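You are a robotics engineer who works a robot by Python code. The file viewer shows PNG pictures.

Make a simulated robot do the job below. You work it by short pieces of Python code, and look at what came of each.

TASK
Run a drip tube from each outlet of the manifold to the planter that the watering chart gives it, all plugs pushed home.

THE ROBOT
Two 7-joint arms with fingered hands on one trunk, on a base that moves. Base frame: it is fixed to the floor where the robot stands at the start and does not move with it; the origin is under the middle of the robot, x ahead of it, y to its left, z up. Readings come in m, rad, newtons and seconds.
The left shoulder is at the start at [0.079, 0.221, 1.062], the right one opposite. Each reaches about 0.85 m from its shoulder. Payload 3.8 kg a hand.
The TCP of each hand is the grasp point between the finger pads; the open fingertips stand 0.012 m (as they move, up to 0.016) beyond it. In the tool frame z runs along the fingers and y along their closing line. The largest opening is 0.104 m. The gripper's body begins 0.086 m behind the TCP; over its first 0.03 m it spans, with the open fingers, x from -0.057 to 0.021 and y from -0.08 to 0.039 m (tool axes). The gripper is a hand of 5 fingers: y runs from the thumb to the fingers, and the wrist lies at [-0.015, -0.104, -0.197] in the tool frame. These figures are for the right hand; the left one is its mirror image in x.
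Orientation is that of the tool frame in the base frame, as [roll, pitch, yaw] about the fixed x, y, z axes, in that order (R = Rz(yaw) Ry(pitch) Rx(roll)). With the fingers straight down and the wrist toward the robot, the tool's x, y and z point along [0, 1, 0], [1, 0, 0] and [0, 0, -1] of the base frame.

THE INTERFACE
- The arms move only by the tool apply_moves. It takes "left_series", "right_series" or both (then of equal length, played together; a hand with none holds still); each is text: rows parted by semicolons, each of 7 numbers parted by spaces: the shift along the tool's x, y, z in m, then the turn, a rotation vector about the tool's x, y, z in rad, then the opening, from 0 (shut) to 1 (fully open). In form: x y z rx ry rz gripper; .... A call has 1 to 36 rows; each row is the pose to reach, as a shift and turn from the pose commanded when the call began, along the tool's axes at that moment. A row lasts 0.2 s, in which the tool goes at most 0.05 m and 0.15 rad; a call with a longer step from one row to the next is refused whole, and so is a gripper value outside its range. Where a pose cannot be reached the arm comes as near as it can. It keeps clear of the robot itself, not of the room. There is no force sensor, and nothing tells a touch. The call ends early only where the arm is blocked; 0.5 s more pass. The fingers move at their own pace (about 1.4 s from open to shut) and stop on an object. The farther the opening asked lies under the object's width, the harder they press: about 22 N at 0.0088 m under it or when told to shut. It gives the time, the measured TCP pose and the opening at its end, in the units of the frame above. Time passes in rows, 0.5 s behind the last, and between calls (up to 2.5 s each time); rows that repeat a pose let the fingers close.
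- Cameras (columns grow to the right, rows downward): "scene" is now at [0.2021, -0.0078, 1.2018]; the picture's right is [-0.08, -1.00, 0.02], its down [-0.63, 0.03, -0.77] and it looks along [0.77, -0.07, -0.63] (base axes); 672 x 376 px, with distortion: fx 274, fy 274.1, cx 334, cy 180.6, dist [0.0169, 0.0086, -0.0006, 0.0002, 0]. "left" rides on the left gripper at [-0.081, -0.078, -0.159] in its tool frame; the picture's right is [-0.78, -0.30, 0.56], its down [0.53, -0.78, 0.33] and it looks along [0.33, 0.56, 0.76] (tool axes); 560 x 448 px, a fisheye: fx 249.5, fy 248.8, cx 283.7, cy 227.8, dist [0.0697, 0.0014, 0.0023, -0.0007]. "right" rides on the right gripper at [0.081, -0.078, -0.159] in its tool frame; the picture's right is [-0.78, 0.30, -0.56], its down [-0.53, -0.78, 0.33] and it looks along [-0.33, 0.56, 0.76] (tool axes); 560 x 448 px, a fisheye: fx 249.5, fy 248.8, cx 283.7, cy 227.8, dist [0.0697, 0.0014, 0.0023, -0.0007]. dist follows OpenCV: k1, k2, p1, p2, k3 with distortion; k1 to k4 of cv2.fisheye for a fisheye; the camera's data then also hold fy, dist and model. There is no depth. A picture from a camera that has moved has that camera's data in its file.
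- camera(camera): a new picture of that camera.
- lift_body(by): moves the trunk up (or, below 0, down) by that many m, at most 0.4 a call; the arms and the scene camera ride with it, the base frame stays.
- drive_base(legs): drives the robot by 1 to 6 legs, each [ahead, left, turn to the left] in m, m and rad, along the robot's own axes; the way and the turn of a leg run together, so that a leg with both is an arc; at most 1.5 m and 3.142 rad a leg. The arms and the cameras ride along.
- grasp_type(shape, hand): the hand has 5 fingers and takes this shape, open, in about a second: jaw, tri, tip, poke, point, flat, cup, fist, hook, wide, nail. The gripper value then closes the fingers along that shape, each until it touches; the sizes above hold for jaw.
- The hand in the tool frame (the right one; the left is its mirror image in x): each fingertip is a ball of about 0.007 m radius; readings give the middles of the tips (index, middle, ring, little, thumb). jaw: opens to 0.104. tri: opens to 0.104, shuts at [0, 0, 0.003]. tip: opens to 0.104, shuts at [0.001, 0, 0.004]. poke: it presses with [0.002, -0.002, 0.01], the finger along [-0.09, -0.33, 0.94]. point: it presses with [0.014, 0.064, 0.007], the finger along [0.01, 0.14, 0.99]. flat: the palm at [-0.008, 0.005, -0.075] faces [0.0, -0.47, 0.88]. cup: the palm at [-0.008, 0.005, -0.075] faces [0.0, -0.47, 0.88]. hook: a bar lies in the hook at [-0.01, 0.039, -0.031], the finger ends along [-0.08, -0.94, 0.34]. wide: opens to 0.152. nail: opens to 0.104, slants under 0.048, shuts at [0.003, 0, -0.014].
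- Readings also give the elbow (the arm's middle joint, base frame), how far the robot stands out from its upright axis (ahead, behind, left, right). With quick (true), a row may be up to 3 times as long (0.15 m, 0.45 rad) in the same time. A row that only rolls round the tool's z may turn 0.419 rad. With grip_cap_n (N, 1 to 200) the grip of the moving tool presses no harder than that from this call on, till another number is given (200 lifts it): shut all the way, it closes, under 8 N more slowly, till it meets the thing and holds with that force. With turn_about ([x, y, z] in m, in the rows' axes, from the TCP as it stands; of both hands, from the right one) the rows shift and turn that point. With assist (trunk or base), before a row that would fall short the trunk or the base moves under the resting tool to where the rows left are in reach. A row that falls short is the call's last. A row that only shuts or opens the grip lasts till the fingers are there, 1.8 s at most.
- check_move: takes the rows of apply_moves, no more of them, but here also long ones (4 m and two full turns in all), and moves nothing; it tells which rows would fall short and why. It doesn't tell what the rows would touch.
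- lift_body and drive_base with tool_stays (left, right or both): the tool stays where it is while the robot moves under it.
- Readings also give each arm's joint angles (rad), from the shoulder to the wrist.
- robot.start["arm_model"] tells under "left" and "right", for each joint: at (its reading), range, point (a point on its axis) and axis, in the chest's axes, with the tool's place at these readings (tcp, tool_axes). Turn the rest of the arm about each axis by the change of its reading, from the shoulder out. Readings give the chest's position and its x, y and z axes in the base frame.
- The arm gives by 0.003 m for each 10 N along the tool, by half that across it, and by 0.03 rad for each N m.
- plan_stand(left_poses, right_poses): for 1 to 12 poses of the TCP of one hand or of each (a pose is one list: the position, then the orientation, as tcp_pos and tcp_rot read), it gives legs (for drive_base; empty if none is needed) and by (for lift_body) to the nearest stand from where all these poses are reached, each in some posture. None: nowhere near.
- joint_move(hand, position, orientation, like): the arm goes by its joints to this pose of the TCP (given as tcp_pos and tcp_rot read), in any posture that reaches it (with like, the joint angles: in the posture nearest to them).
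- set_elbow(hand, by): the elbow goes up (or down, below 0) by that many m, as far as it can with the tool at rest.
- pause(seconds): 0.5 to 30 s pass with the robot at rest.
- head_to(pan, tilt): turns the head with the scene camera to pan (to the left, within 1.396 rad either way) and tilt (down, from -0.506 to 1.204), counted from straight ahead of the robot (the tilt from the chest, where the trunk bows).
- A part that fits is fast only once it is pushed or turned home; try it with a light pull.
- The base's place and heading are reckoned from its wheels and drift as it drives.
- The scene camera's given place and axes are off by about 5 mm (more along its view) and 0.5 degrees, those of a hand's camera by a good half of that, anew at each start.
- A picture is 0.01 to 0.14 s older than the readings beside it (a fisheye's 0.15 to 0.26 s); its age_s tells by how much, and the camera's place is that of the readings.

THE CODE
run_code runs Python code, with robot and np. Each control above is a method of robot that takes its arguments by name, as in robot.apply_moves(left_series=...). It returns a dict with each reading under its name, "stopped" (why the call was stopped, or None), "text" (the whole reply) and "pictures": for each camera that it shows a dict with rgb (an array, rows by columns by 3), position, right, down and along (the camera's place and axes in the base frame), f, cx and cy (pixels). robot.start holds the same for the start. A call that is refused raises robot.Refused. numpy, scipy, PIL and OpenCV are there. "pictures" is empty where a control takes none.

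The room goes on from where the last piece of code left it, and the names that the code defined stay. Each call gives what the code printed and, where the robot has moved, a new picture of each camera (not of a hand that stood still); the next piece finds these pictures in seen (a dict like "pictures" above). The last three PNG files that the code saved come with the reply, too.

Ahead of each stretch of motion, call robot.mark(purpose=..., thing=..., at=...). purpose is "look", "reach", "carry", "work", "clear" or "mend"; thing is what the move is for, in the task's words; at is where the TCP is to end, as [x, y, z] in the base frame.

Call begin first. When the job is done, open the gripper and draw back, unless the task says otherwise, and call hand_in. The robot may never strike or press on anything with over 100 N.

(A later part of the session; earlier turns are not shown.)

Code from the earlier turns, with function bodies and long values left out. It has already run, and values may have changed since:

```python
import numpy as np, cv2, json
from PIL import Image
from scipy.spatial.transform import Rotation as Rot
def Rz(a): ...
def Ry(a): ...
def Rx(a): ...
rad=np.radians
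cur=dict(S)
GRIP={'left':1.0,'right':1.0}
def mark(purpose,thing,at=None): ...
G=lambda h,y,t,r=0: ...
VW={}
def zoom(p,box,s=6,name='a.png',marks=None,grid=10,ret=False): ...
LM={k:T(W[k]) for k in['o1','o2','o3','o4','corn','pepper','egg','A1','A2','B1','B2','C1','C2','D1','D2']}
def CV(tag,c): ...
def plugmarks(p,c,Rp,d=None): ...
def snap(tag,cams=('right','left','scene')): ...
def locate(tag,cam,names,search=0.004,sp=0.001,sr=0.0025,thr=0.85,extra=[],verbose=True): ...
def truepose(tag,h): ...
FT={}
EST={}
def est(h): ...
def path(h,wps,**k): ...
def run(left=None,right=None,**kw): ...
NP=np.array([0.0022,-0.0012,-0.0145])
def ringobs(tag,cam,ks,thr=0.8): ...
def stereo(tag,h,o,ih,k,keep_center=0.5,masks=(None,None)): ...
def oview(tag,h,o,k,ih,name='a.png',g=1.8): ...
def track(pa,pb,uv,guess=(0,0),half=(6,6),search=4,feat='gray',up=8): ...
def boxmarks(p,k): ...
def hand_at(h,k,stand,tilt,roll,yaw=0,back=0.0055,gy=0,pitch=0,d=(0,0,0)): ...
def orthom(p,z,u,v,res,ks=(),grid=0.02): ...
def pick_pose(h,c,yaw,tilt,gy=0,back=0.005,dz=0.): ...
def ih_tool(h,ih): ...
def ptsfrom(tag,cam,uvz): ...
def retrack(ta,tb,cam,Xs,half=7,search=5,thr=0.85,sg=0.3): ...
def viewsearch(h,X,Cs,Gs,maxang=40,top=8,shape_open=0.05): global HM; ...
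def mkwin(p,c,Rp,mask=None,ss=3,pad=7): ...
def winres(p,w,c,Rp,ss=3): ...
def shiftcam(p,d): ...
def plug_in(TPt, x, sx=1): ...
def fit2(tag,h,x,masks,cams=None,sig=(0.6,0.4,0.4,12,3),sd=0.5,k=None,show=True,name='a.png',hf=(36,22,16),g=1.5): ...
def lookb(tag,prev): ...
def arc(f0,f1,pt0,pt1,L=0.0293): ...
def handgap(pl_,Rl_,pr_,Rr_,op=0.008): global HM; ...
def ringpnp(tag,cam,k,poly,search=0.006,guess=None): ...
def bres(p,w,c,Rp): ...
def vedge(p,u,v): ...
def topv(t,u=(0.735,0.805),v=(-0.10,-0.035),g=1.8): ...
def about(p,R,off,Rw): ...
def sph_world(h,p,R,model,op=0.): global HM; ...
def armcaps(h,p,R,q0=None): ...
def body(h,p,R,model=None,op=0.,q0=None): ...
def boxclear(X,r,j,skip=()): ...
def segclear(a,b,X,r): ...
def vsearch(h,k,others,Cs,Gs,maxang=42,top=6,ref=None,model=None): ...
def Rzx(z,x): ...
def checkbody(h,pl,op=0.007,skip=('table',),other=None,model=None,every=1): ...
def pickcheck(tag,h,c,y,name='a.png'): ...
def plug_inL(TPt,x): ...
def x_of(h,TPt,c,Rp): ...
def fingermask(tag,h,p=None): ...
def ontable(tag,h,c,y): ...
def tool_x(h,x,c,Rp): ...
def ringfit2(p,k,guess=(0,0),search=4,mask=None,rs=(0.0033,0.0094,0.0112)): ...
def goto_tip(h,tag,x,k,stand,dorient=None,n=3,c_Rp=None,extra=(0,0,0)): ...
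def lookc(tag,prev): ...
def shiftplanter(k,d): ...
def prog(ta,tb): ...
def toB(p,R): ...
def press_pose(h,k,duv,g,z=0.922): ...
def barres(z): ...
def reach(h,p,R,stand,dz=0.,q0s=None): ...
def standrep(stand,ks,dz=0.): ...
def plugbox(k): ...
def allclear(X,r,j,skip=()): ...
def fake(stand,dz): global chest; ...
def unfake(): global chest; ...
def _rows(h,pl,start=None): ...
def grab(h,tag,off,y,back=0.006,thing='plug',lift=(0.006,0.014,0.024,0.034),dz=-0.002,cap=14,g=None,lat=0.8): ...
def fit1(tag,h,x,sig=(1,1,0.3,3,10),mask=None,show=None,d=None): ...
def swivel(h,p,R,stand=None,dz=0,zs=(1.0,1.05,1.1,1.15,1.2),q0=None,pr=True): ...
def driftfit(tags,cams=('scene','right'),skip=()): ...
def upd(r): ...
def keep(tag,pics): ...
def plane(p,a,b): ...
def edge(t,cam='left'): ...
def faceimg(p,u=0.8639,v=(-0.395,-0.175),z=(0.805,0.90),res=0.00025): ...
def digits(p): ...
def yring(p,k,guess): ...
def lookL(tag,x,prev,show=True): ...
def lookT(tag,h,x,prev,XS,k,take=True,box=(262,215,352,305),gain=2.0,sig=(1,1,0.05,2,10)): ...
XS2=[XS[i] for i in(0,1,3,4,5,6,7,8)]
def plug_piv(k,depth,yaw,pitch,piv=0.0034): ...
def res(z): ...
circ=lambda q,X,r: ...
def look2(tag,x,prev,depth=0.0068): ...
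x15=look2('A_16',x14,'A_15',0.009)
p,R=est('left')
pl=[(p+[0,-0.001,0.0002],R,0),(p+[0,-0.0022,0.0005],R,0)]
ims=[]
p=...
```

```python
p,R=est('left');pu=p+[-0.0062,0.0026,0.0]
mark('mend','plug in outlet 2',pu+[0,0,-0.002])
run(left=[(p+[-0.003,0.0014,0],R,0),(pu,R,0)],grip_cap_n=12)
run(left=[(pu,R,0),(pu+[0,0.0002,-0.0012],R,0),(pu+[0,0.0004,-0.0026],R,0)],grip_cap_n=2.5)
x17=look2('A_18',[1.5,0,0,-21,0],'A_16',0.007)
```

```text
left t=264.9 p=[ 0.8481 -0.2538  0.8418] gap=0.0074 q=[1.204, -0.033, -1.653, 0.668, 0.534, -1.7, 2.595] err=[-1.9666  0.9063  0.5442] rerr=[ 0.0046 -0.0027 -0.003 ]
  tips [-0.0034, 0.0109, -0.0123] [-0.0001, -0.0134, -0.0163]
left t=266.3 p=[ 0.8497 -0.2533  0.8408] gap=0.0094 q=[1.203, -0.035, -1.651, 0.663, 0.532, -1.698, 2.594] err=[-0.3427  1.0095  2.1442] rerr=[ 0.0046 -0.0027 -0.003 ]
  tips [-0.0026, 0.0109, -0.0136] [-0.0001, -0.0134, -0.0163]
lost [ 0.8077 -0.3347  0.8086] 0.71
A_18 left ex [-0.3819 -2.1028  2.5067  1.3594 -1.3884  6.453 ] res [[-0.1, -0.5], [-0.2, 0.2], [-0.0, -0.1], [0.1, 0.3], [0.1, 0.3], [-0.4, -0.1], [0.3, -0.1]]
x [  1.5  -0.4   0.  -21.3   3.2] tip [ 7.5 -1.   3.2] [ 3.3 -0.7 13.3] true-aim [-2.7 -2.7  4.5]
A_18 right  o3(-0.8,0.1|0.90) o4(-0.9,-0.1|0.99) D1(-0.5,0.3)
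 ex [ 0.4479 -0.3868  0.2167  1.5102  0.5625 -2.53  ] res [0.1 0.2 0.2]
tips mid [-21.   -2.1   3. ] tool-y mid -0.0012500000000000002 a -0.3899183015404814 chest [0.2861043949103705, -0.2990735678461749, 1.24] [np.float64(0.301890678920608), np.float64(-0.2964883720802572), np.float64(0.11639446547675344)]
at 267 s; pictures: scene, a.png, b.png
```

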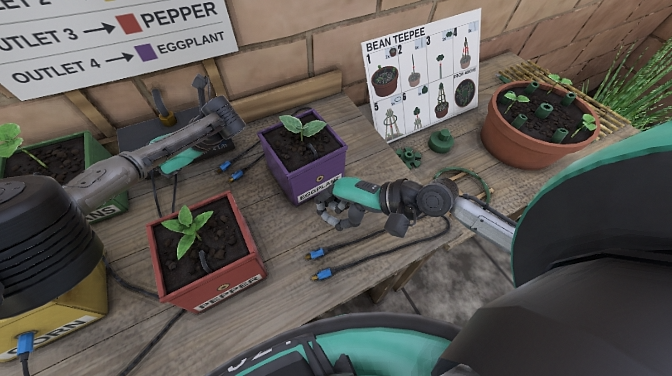

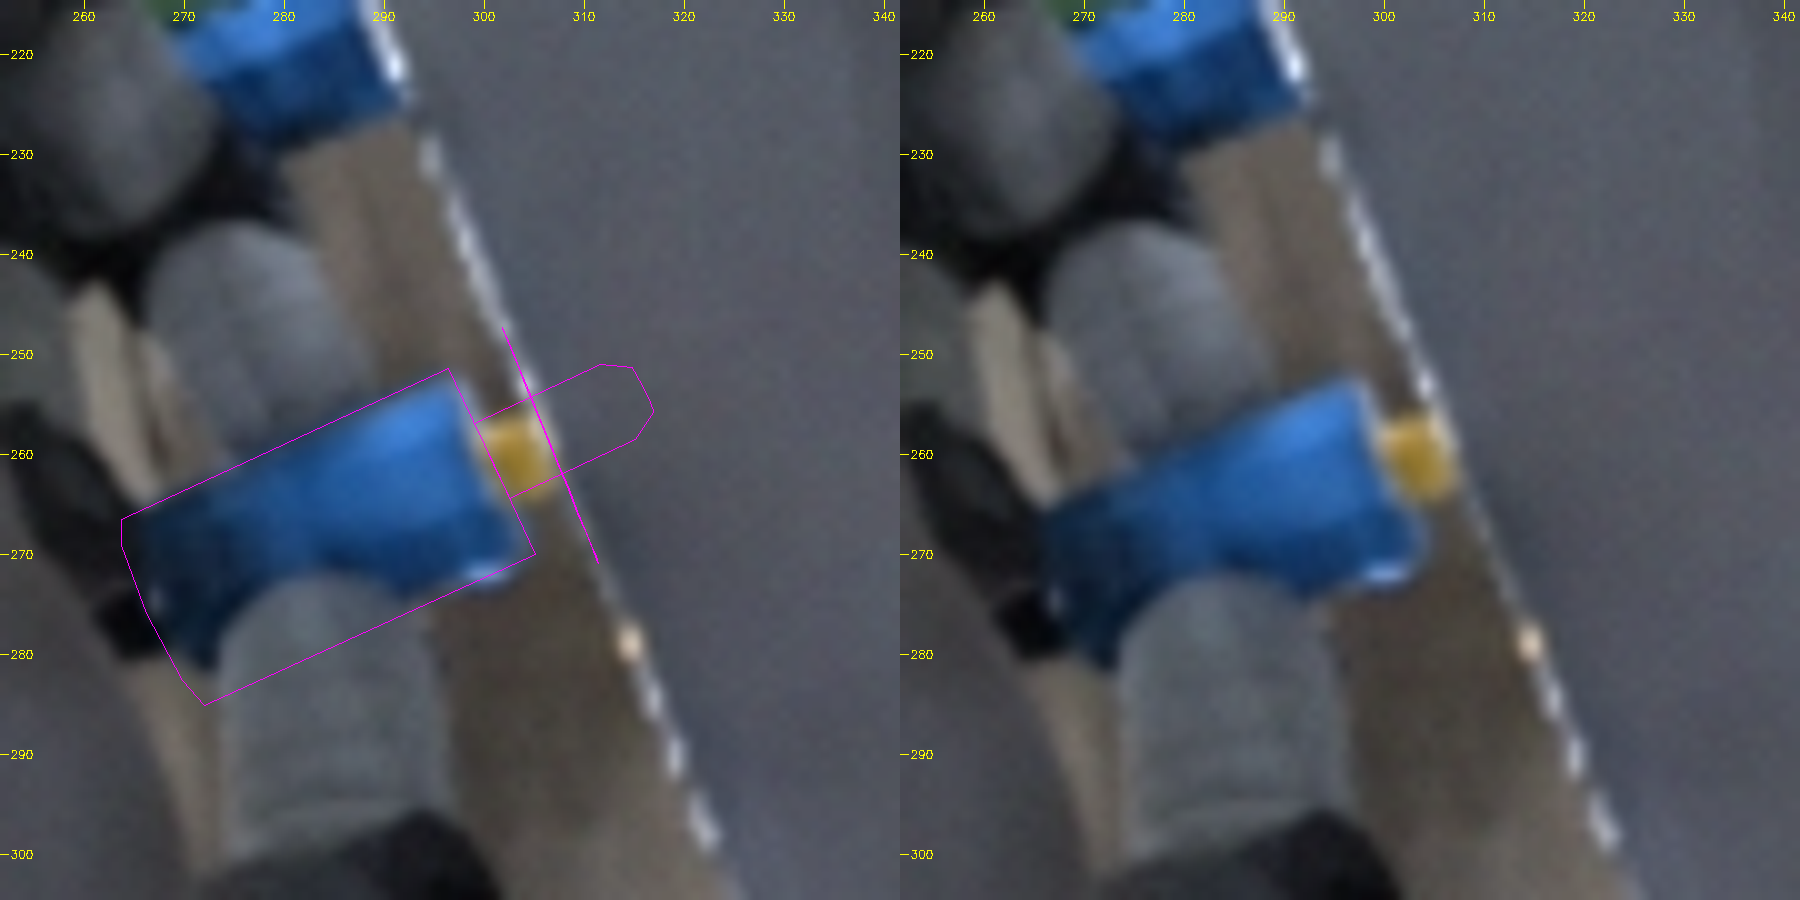

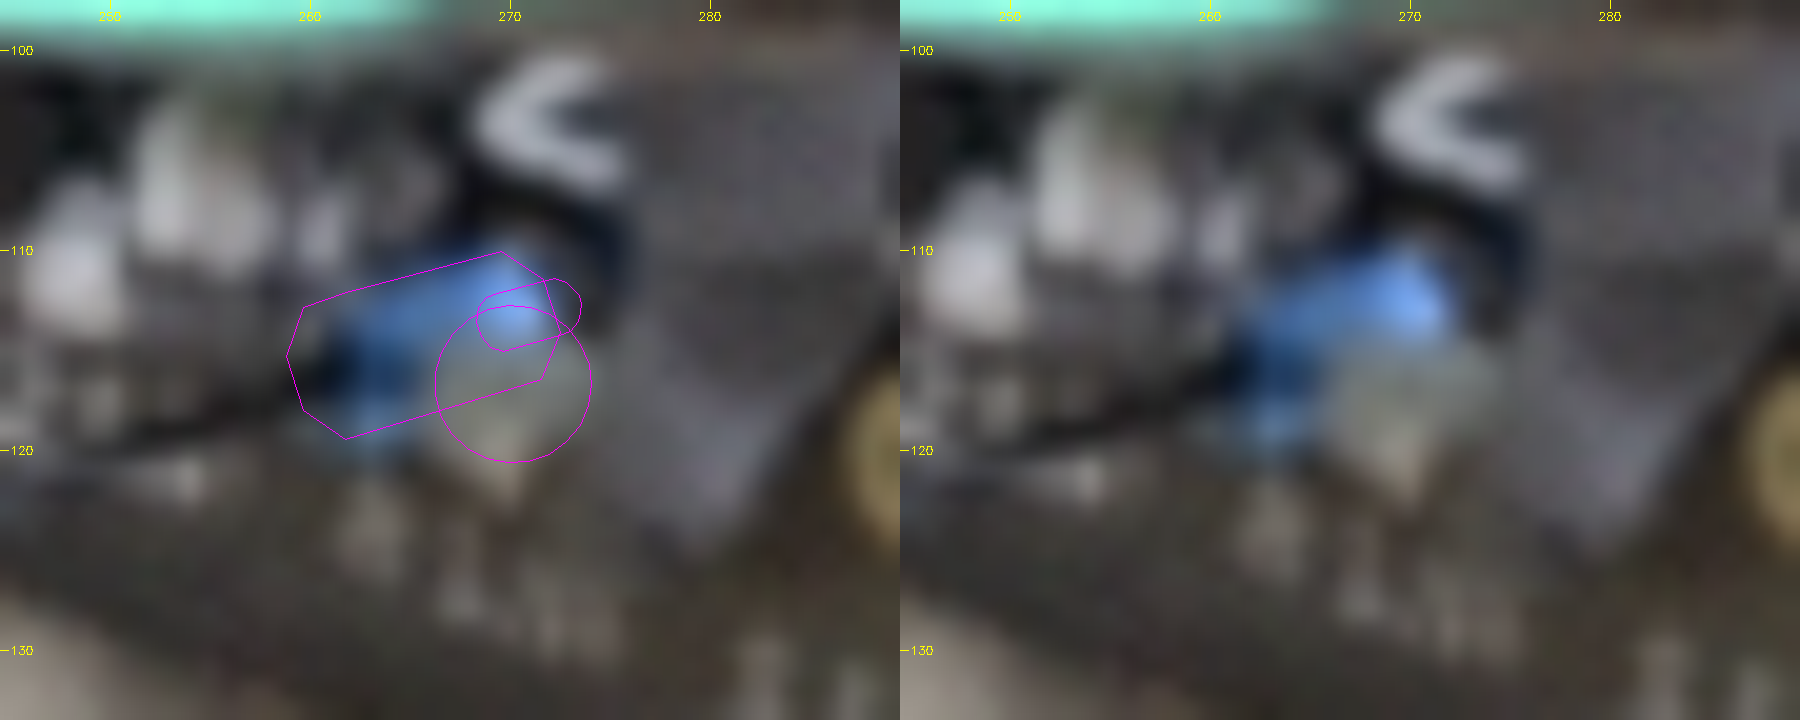

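```python
p,R=est('left');p2=p+[-0.0052,0.0002,0.0020]
mark('mend','plug in outlet 2',p2)
run(left=[(p+[-0.001,-0.0005,0.002],R,0.03),(p+[-0.001,-0.0005,0.002],R,0.17),(p+[-0.0035,0,0.002],R,0.17),(p2,R,0.17)],grip_cap_n=6)
x18=look2('A_19',[5.5,0,0,-21,0],'A_14',0.007)
```

```text
left t=269.3 p=[ 0.8453 -0.2503  0.8388] gap=0.0180 q=[1.199, -0.007, -1.649, 0.716, 0.531, -1.719, 2.609] err=[ 0.4406  3.7949 -1.8558] rerr=[0.003  0.0004 0.0003]
  tips [-0.0033, 0.0151, -0.0136] [0.0002, -0.0166, -0.0157]
A_19 left ex [ 0.5912 -1.8834  2.5856  3.1308  1.7367  4.1809] res [[0.2, 0.3], [0.4, 0.4], [-0.1, -0.1], [0.2, 0.1], [-0.4, -0.3], [0.4, 0.3], [-0.3, -0.4], [-0.7, -0.1]]
x [  4.2  -0.8   0.  -18.6   1. ] tip [6.9 0.  2.1] [ 0.6 -2.6 13.3] true-aim [-0.9 -0.3  0.6]
A_19 right  o3(-0.7,0.1|0.94) o4(-0.7,-0.1|0.99) D1(-0.4,0.4)
 ex [ 0.6992 -0.0223  0.1398  0.9593  0.4937 -1.8983] res [0.  0.1 0.3]
tips mid [-24.1   1.1   0.9] tool-y mid -0.0007499999999999998 a -0.7563783019848622 chest [0.28749951954485736, -0.2981660287262204, 1.2402] [np.float64(0.301890678920608), np.float64(-0.2964883720802572), np.float64(0.11639446547675344)]
at 270 s; pictures: scene, left, a.png, b.png
```

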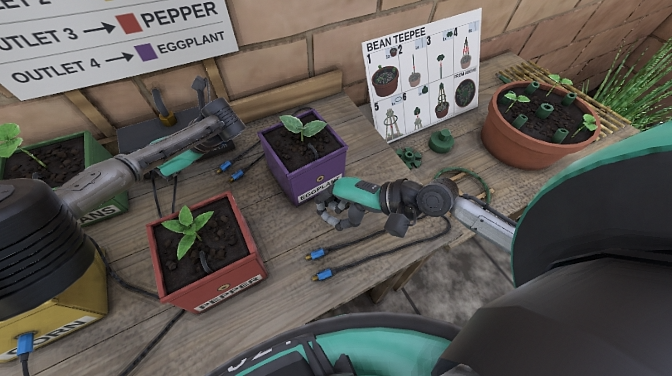

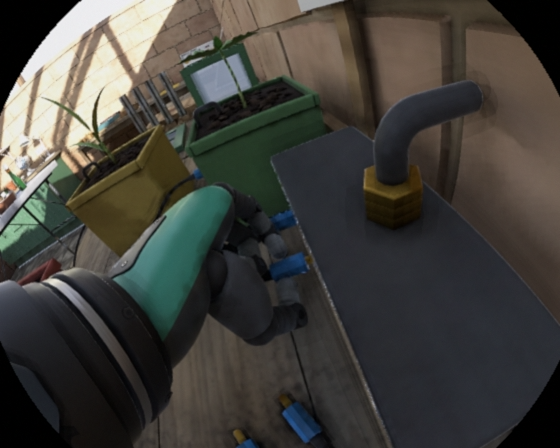

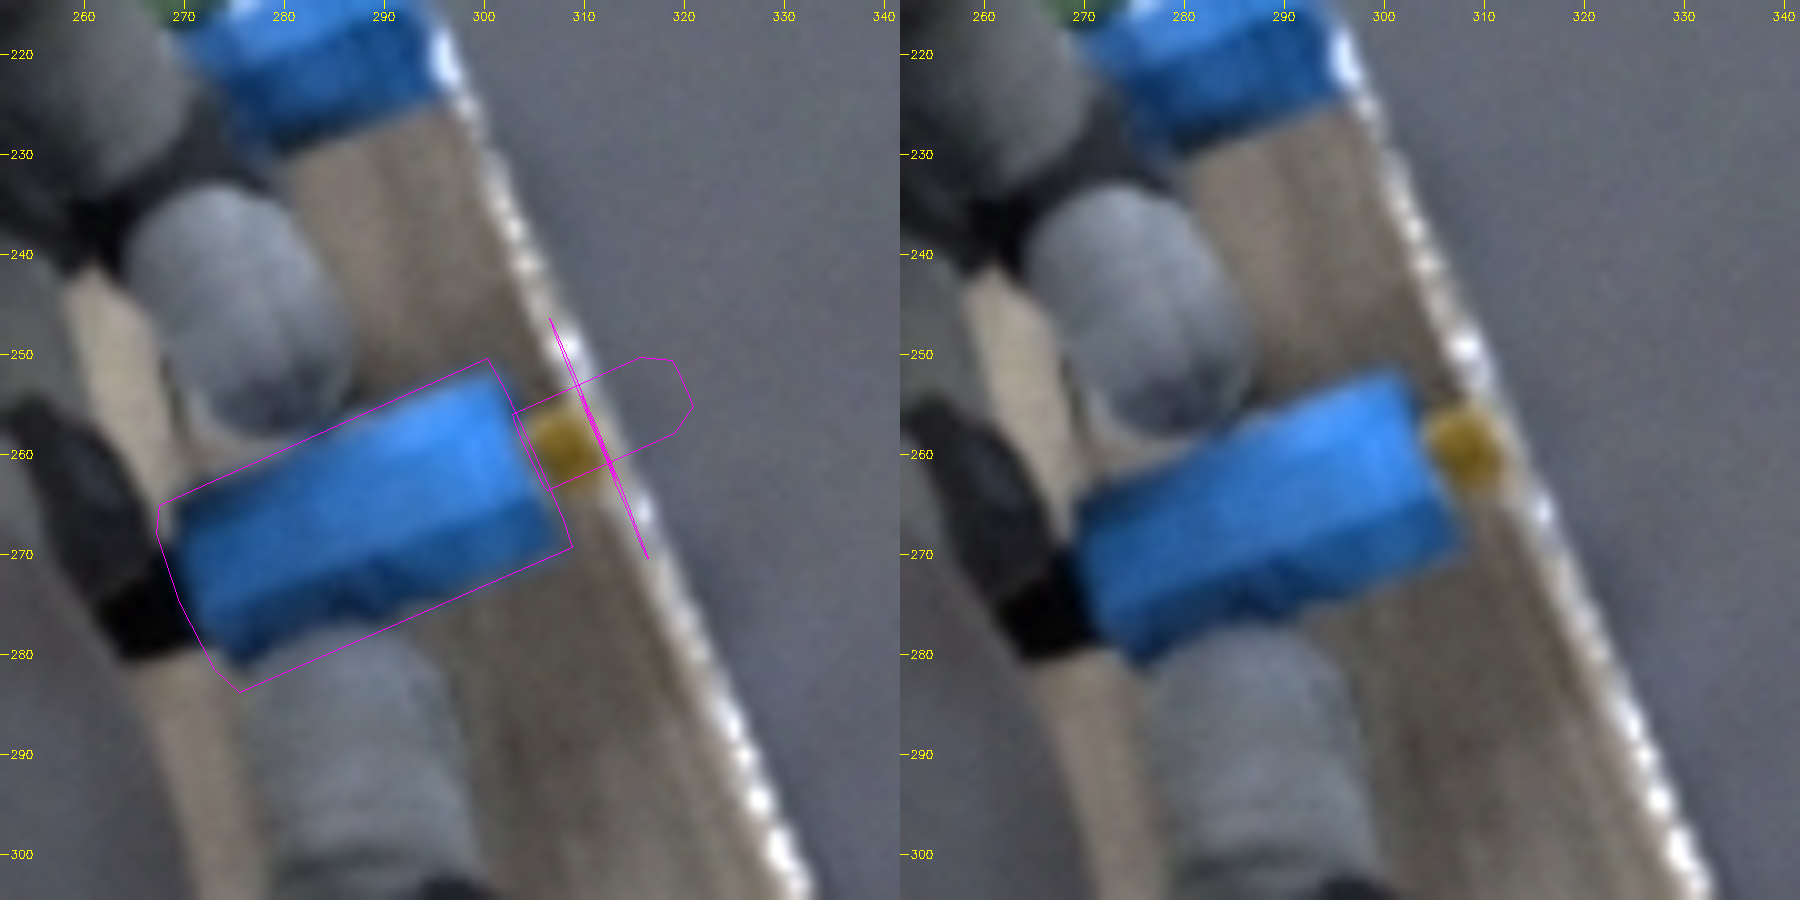

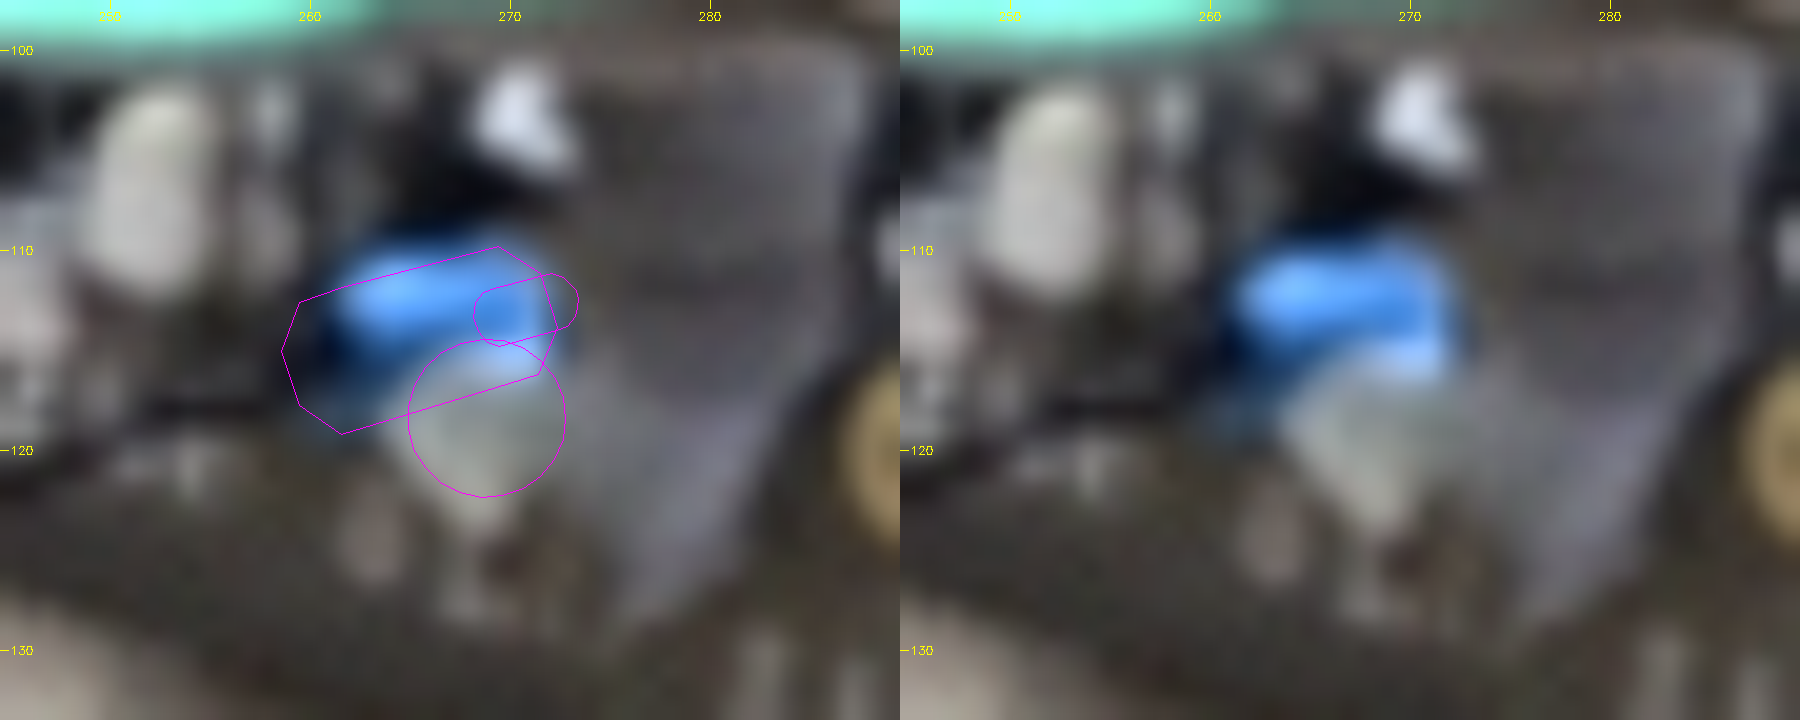

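```python
p,R=est('left');NPl=NP*[-1,1,1];P=p+R@NPl
R2=Rz(rad(4.5))@Ry(rad(-2))@Rx(rad(-1))@R;p2=P+[-0.0022,-0.0002,0.0003]-R2@NPl
o=reach('left',p2+[0.013,0,0],R2,(0.2385,-0.349,-4.5));print(o[3],np.degrees(Rot.from_matrix(R2@G('left',0,0).T).as_euler('ZXY')))
mark('mend','plug in outlet 2',p2)
run(left=path('left',[(p2,R2,0.17)],n=2)+[(p2,R2,0),(p2,R2,0)],grip_cap_n=8)
x19=look2('A_20',[6.5,0,0,-23,-4],'A_19',0.007)
```

```text
0.6165371420606176 [  4.925   11.9926 -23.0446]
left t=272.9 p=[ 0.8438 -0.2517  0.8406] gap=0.0088 q=[1.192, -0.044, -1.627, 0.656, 0.531, -1.733, 2.665] err=[ 1.0192  2.6179 -0.3993] rerr=[ 0.0007  0.0009 -0.0044]
  tips [-0.0047, 0.0107, -0.0133] [-0.0024, -0.0143, -0.0144]
lost [ 0.8077 -0.3347  0.8086] 0.78
lost [ 0.7993 -0.1553  0.926 ] 0.61
A_20 left ex [-0.5842  1.0912  2.6047 -3.9917 -1.5374  2.7931] res [[0.0, 0.5], [-0.2, -0.9], [0.2, 0.3], [-0.7, -1.1], [0.0, 0.3], [0.5, 0.3]]
x [  6.2   1.3   0.  -23.5  -9.2] tip [ 6.7 -1.2  0.8] [-4.2  2.1 11.6] true-aim [-0.8 -1.   0.9]
A_20 right  o3(-0.7,0.1|0.93) o4(-0.8,-0.1|0.99) D1(-0.3,0.4)
 ex [ 0.4614 -0.0922  0.1944  1.5819  0.8078 -2.302 ] res [0.  0.2 0.3]
tips mid [-24.   -0.6   1.4] tool-y mid -0.0018000000000000004 a 1.2149694349568907 chest [0.2873000618988074, -0.2982671061590737, 1.2402] [np.float64(0.3018912183645393), np.float64(-0.2965883706252478), np.float64(0.11639446547675344)]
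at 274 s; pictures: scene, left, a.png, b.png
```

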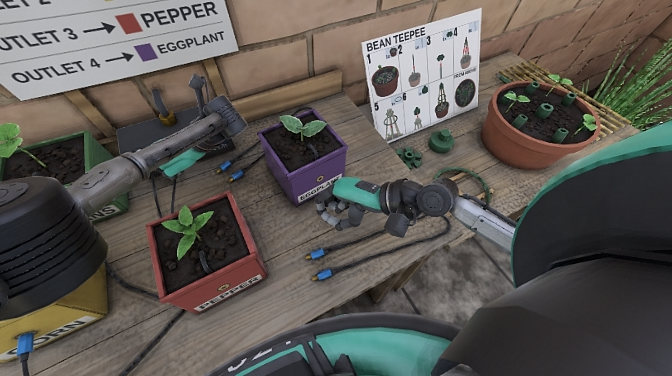

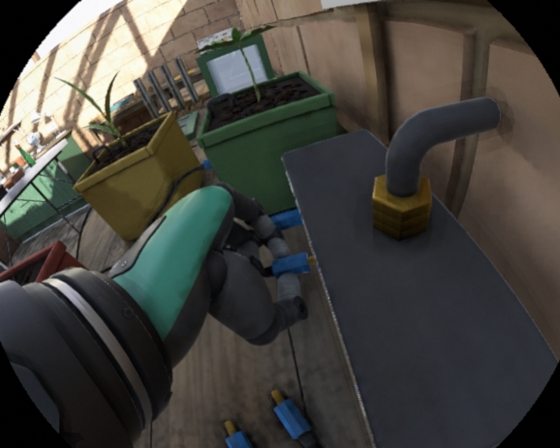

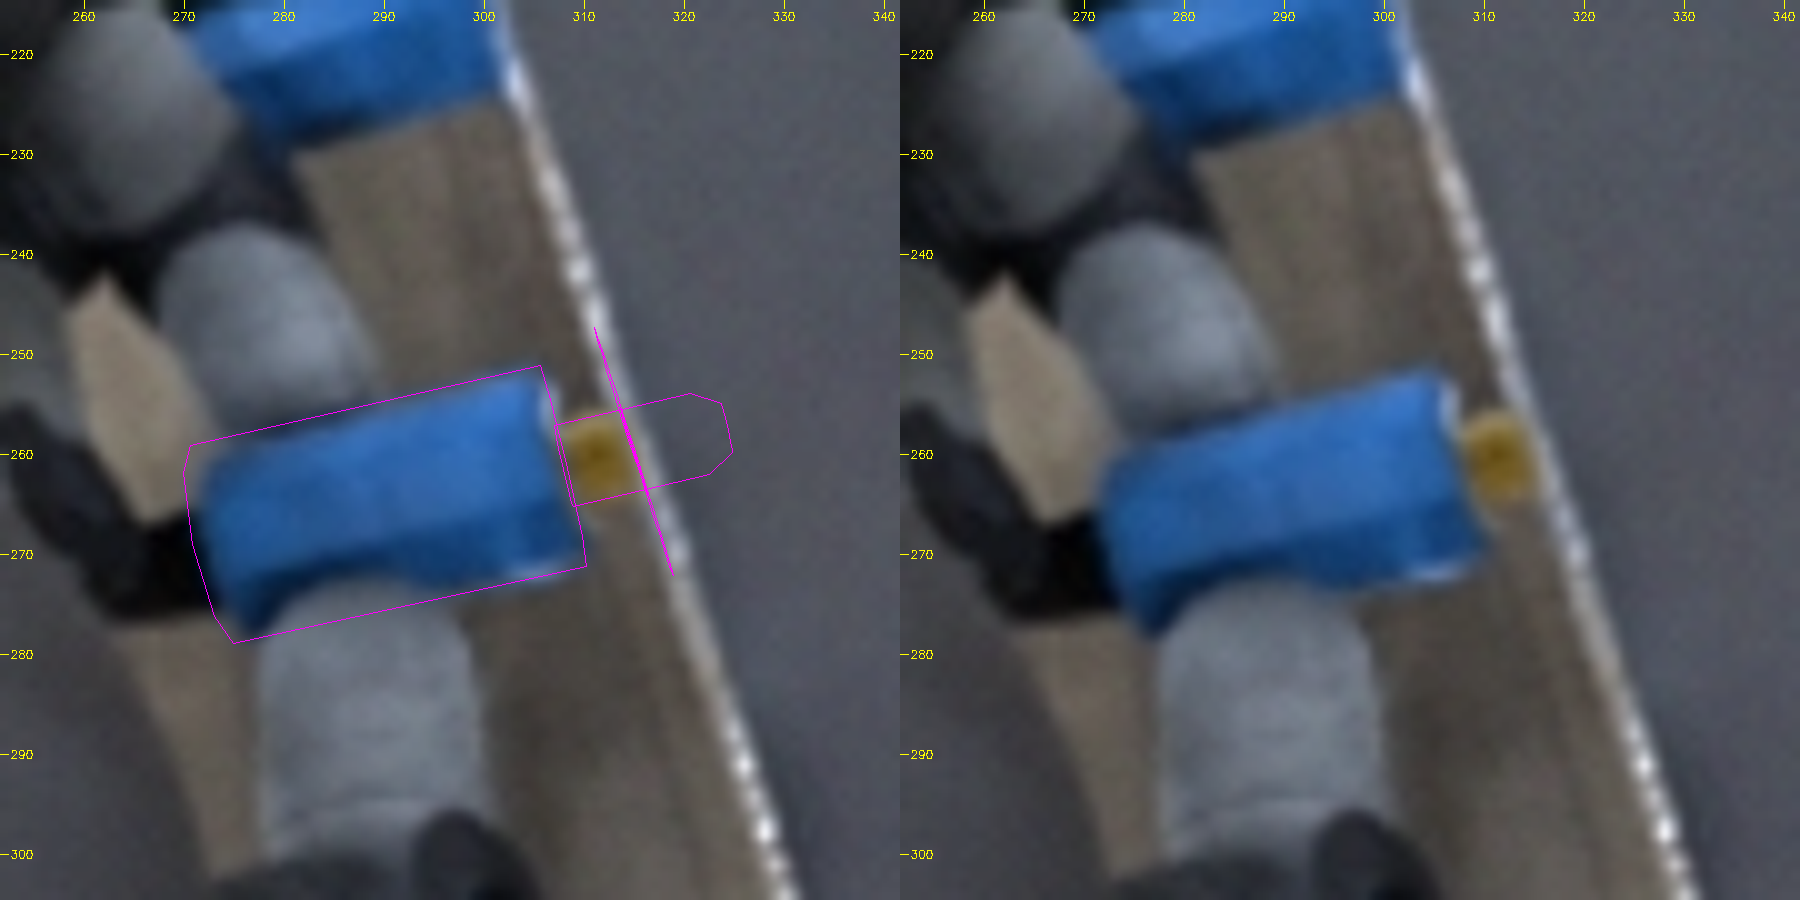

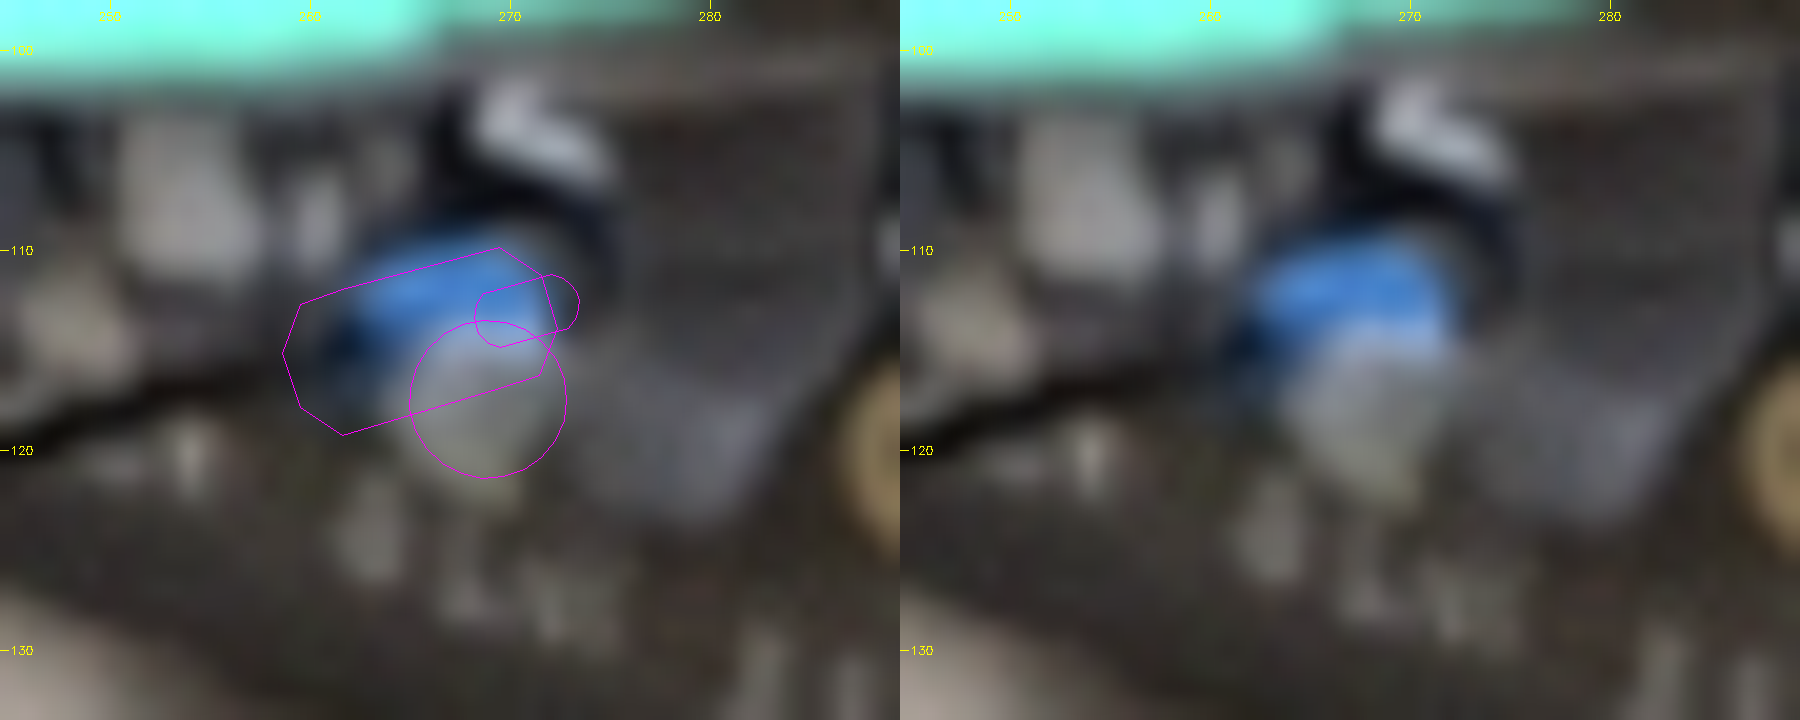

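```python
p,R=est('left');p2=p+[0.0005,-0.0014,-0.0008]
mark('mend','plug in outlet 2',p2)
run(left=[(p2,R,0),(p2,R,0)],grip_cap_n=22)
x20=look2('A_21',x19,'A_20',0.007)
```

```text
left t=275.0 p=[ 0.8449 -0.2518  0.8392] gap=0.0072 q=[1.189, -0.061, -1.627, 0.627, 0.529, -1.723, 2.662] err=[ 1.6183  3.9089 -0.9993] rerr=[ 0.0007  0.0009 -0.0014]
  tips [-0.0034, 0.0097, -0.0131] [-0.0014, -0.0137, -0.0161]
A_21 left ex [-0.1795  0.2355  2.7758  1.4228  1.8213  4.4549] res [[0.3, 0.1], [-0.0, 0.2], [-0.2, -0.2], [0.0, 0.1], [0.2, 0.3], [0.1, -0.1], [-0.1, -0.1], [-0.5, -0.5]]
x [  5.5   2.9   0.  -20.5 -10.9] tip [ 6.6 -1.2  0.6] [-6.2 -0.2 12.4] true-aim [-0.9 -0.  -0.1]
A_21 right  o3(-0.6,0.1|0.89) o4(-0.7,-0.1|0.99) D1(-0.3,0.3)
 ex [ 0.5045 -0.0886  0.1455  1.1563  0.5773 -1.9876] res [0.  0.1 0.2]
tips mid [-24.9  -1.5  -0.2] tool-y mid -0.002 a 2.6204555266299425 chest [0.2871973661341601, -0.29776765287805185, 1.2402] [np.float64(0.301890678920608), np.float64(-0.2964883720802572), np.float64(0.11639446547675344)]
at 276 s; pictures: scene, a.png, b.png
```

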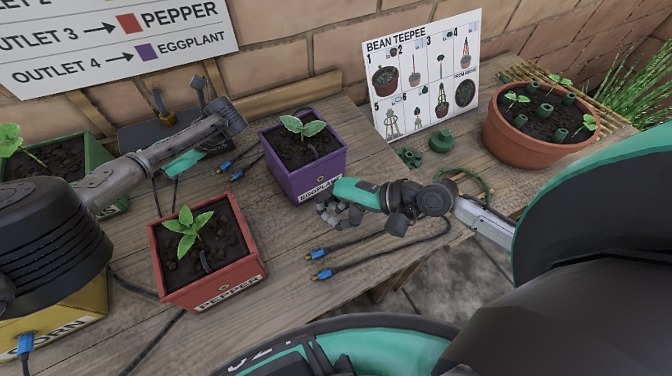

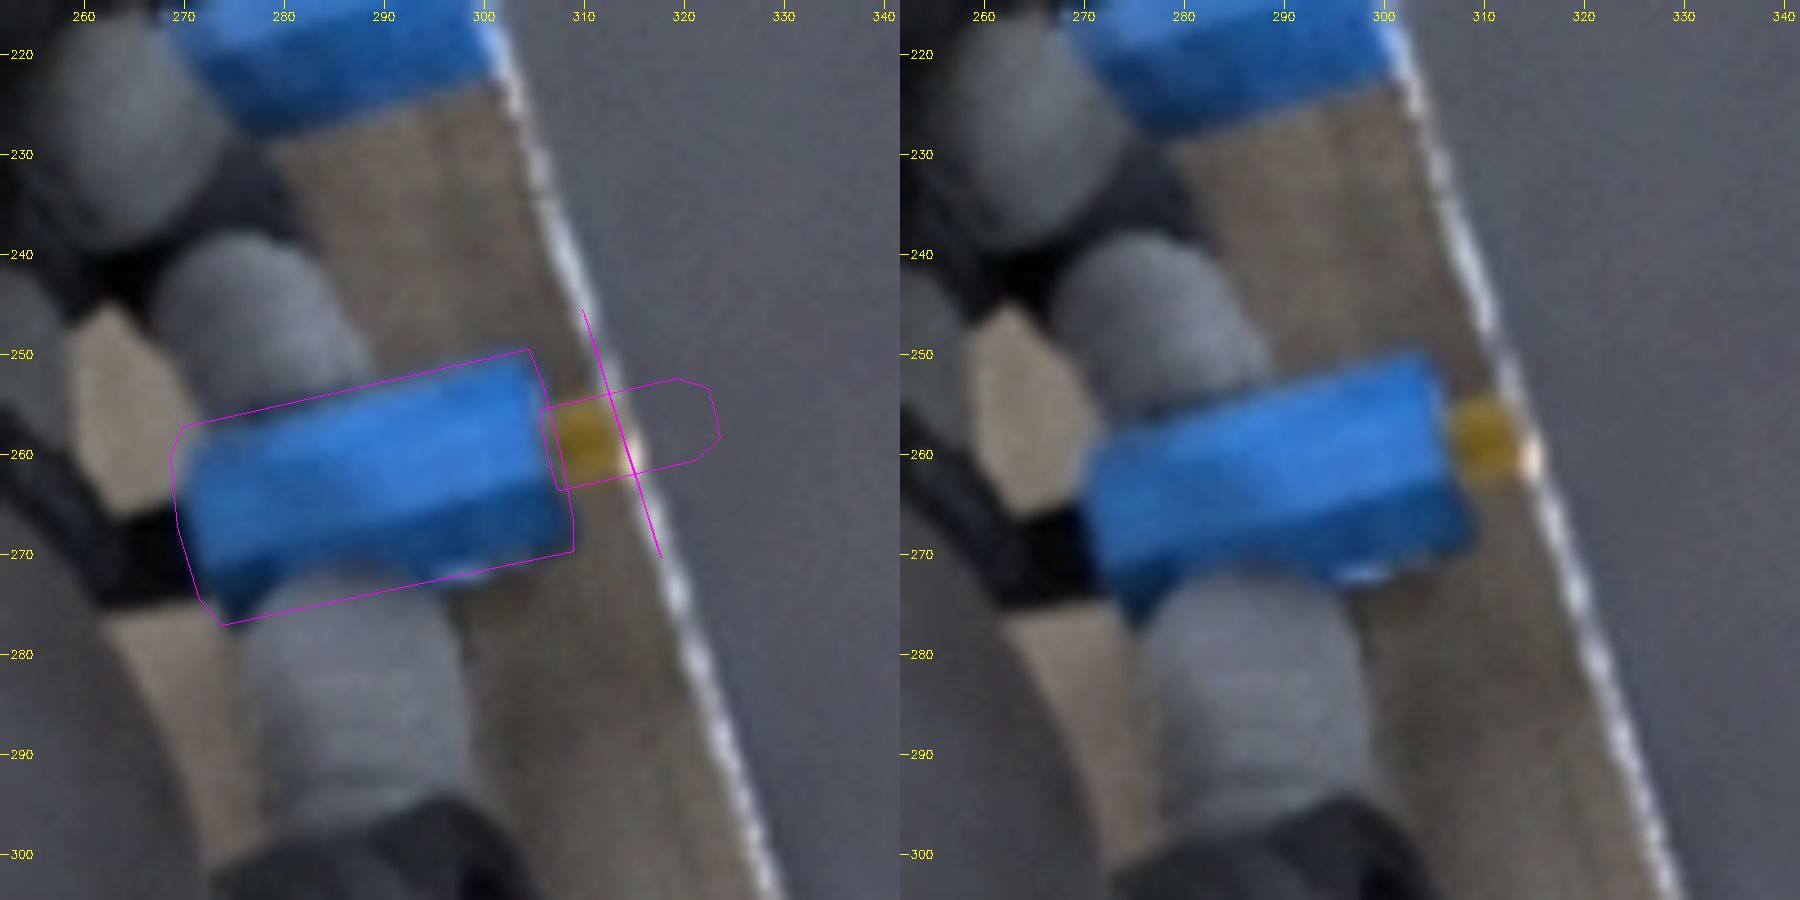

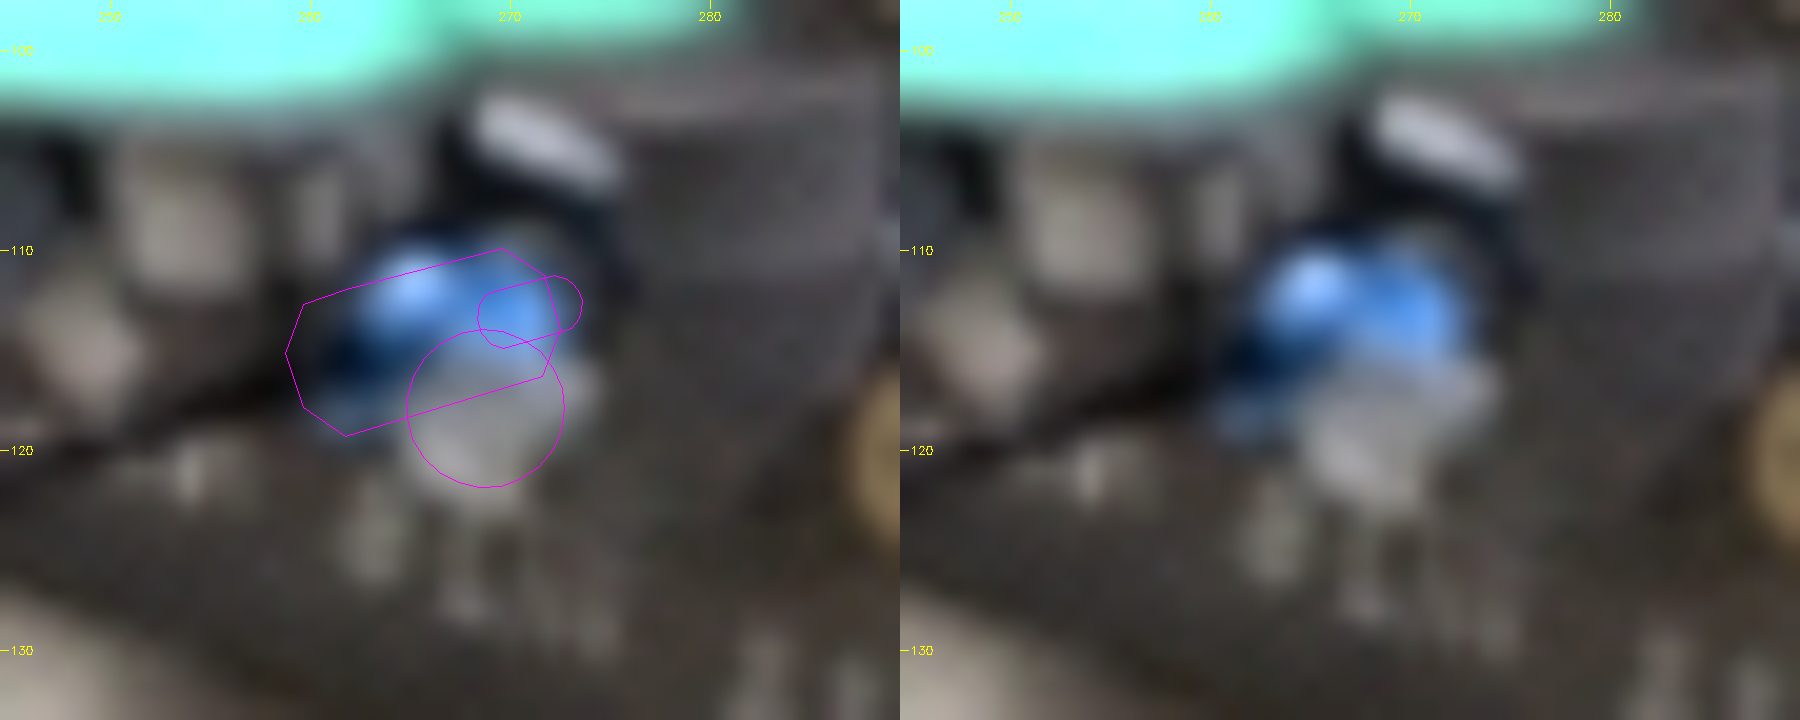

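```python
p,R=est('left');P=p+R@NPl
R2=Rz(rad(4))@R;p2=P+[-0.0150,0.0015,0.0015]-R2@NPl
mark('mend','plug in outlet 2',p2)
EST['left']=(p,R);GRIP['left']=0.17
run(left=[(p,R,0.17)]+path('left',[(p2,R2,0.15)],n=3),grip_cap_n=6)
def look2(tag,x,prev,depth=0.0068):
    snap(tag,('left','right'));FT[tag]={a:np.array(cur[a+'_fingertips']) for a in('left','right')}
    x=lookT(tag,'left',x,prev,XS2,'o2',take=False,box=(258,215,348,305),sig=(3,2,0.05,2,10));locate(tag,'right',['o3','o4','D1'],search=0.006,sp=0.002,sr=0.004)
    qR=CV(tag,'right');pp,R=truepose(tag,'left');tt=pp+FT[tag]['left']@R.T;print('tips mid',np.round((tt[[0,4]].mean(0)-LM['o2'])*1000,1),'tool-y mid',FT[tag]['left'][[0,4],1].mean(),'a',x[1]*0.914-x[2]*0.407,'chest',np.round(cur['chest position'],4))
    Image.fromarray(np.hstack([zoom(dict(qR,rgb=np.clip(qR['rgb']*2.3,0,255).astype(np.uint8)),(245,98,290,134),20,marks=m,ret=True) for m in(plugmarks(qR,*plug_piv('o2',depth,0,0))+[circ(qR,tt[4],0.008)],None)])).save('b.png')
    return x
x21=look2('A_22',[20,0,2,-23,-9],'A_21',0.007)
```

```text
left t=278.3 p=[ 0.8289 -0.2497  0.8413] gap=0.0161 q=[1.182, -0.04, -1.602, 0.681, 0.538, -1.799, 2.719] err=[ 0.9348  4.2413 -0.3993] rerr=[ 0.0007 -0.     -0.0032]
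  tips [-0.0031, 0.0148, -0.0137] [-0.0021, -0.0162, -0.0149]
lost [ 0.8077 -0.3347  0.8086] 0.46
lost [ 0.7993 -0.1553  0.926 ] 0.78
A_22 left ex [ 0.0431  1.4527  1.6473  1.1387 -1.2313  0.9133] res [[-0.6, -0.5], [0.4, -0.0], [-0.7, 0.0], [-0.1, -0.1], [0.3, 0.6], [1.0, 0.1]]
x [ 20.    0.7   2.  -18.2 -12.8] tip [ 6.7 -1.3  1.9] [-4.8 -2.2 12.9] true-aim [-0.2  0.5  0.5]
A_22 right  o3(-0.9,-0.0|0.97) o4(-0.8,-0.1|0.99) D1(-0.7,0.3)
 ex [ 1.0041  0.0143  0.0202  0.6319  0.3669 -2.247 ] res [0.1 0.1 0.3]
tips mid [-39.    1.9   1.9] tool-y mid -0.0006999999999999992 a -0.1710716363452054 chest [ 0.2873 -0.2979  1.2402]
at 279 s; pictures: scene, left, a.png, b.png
```

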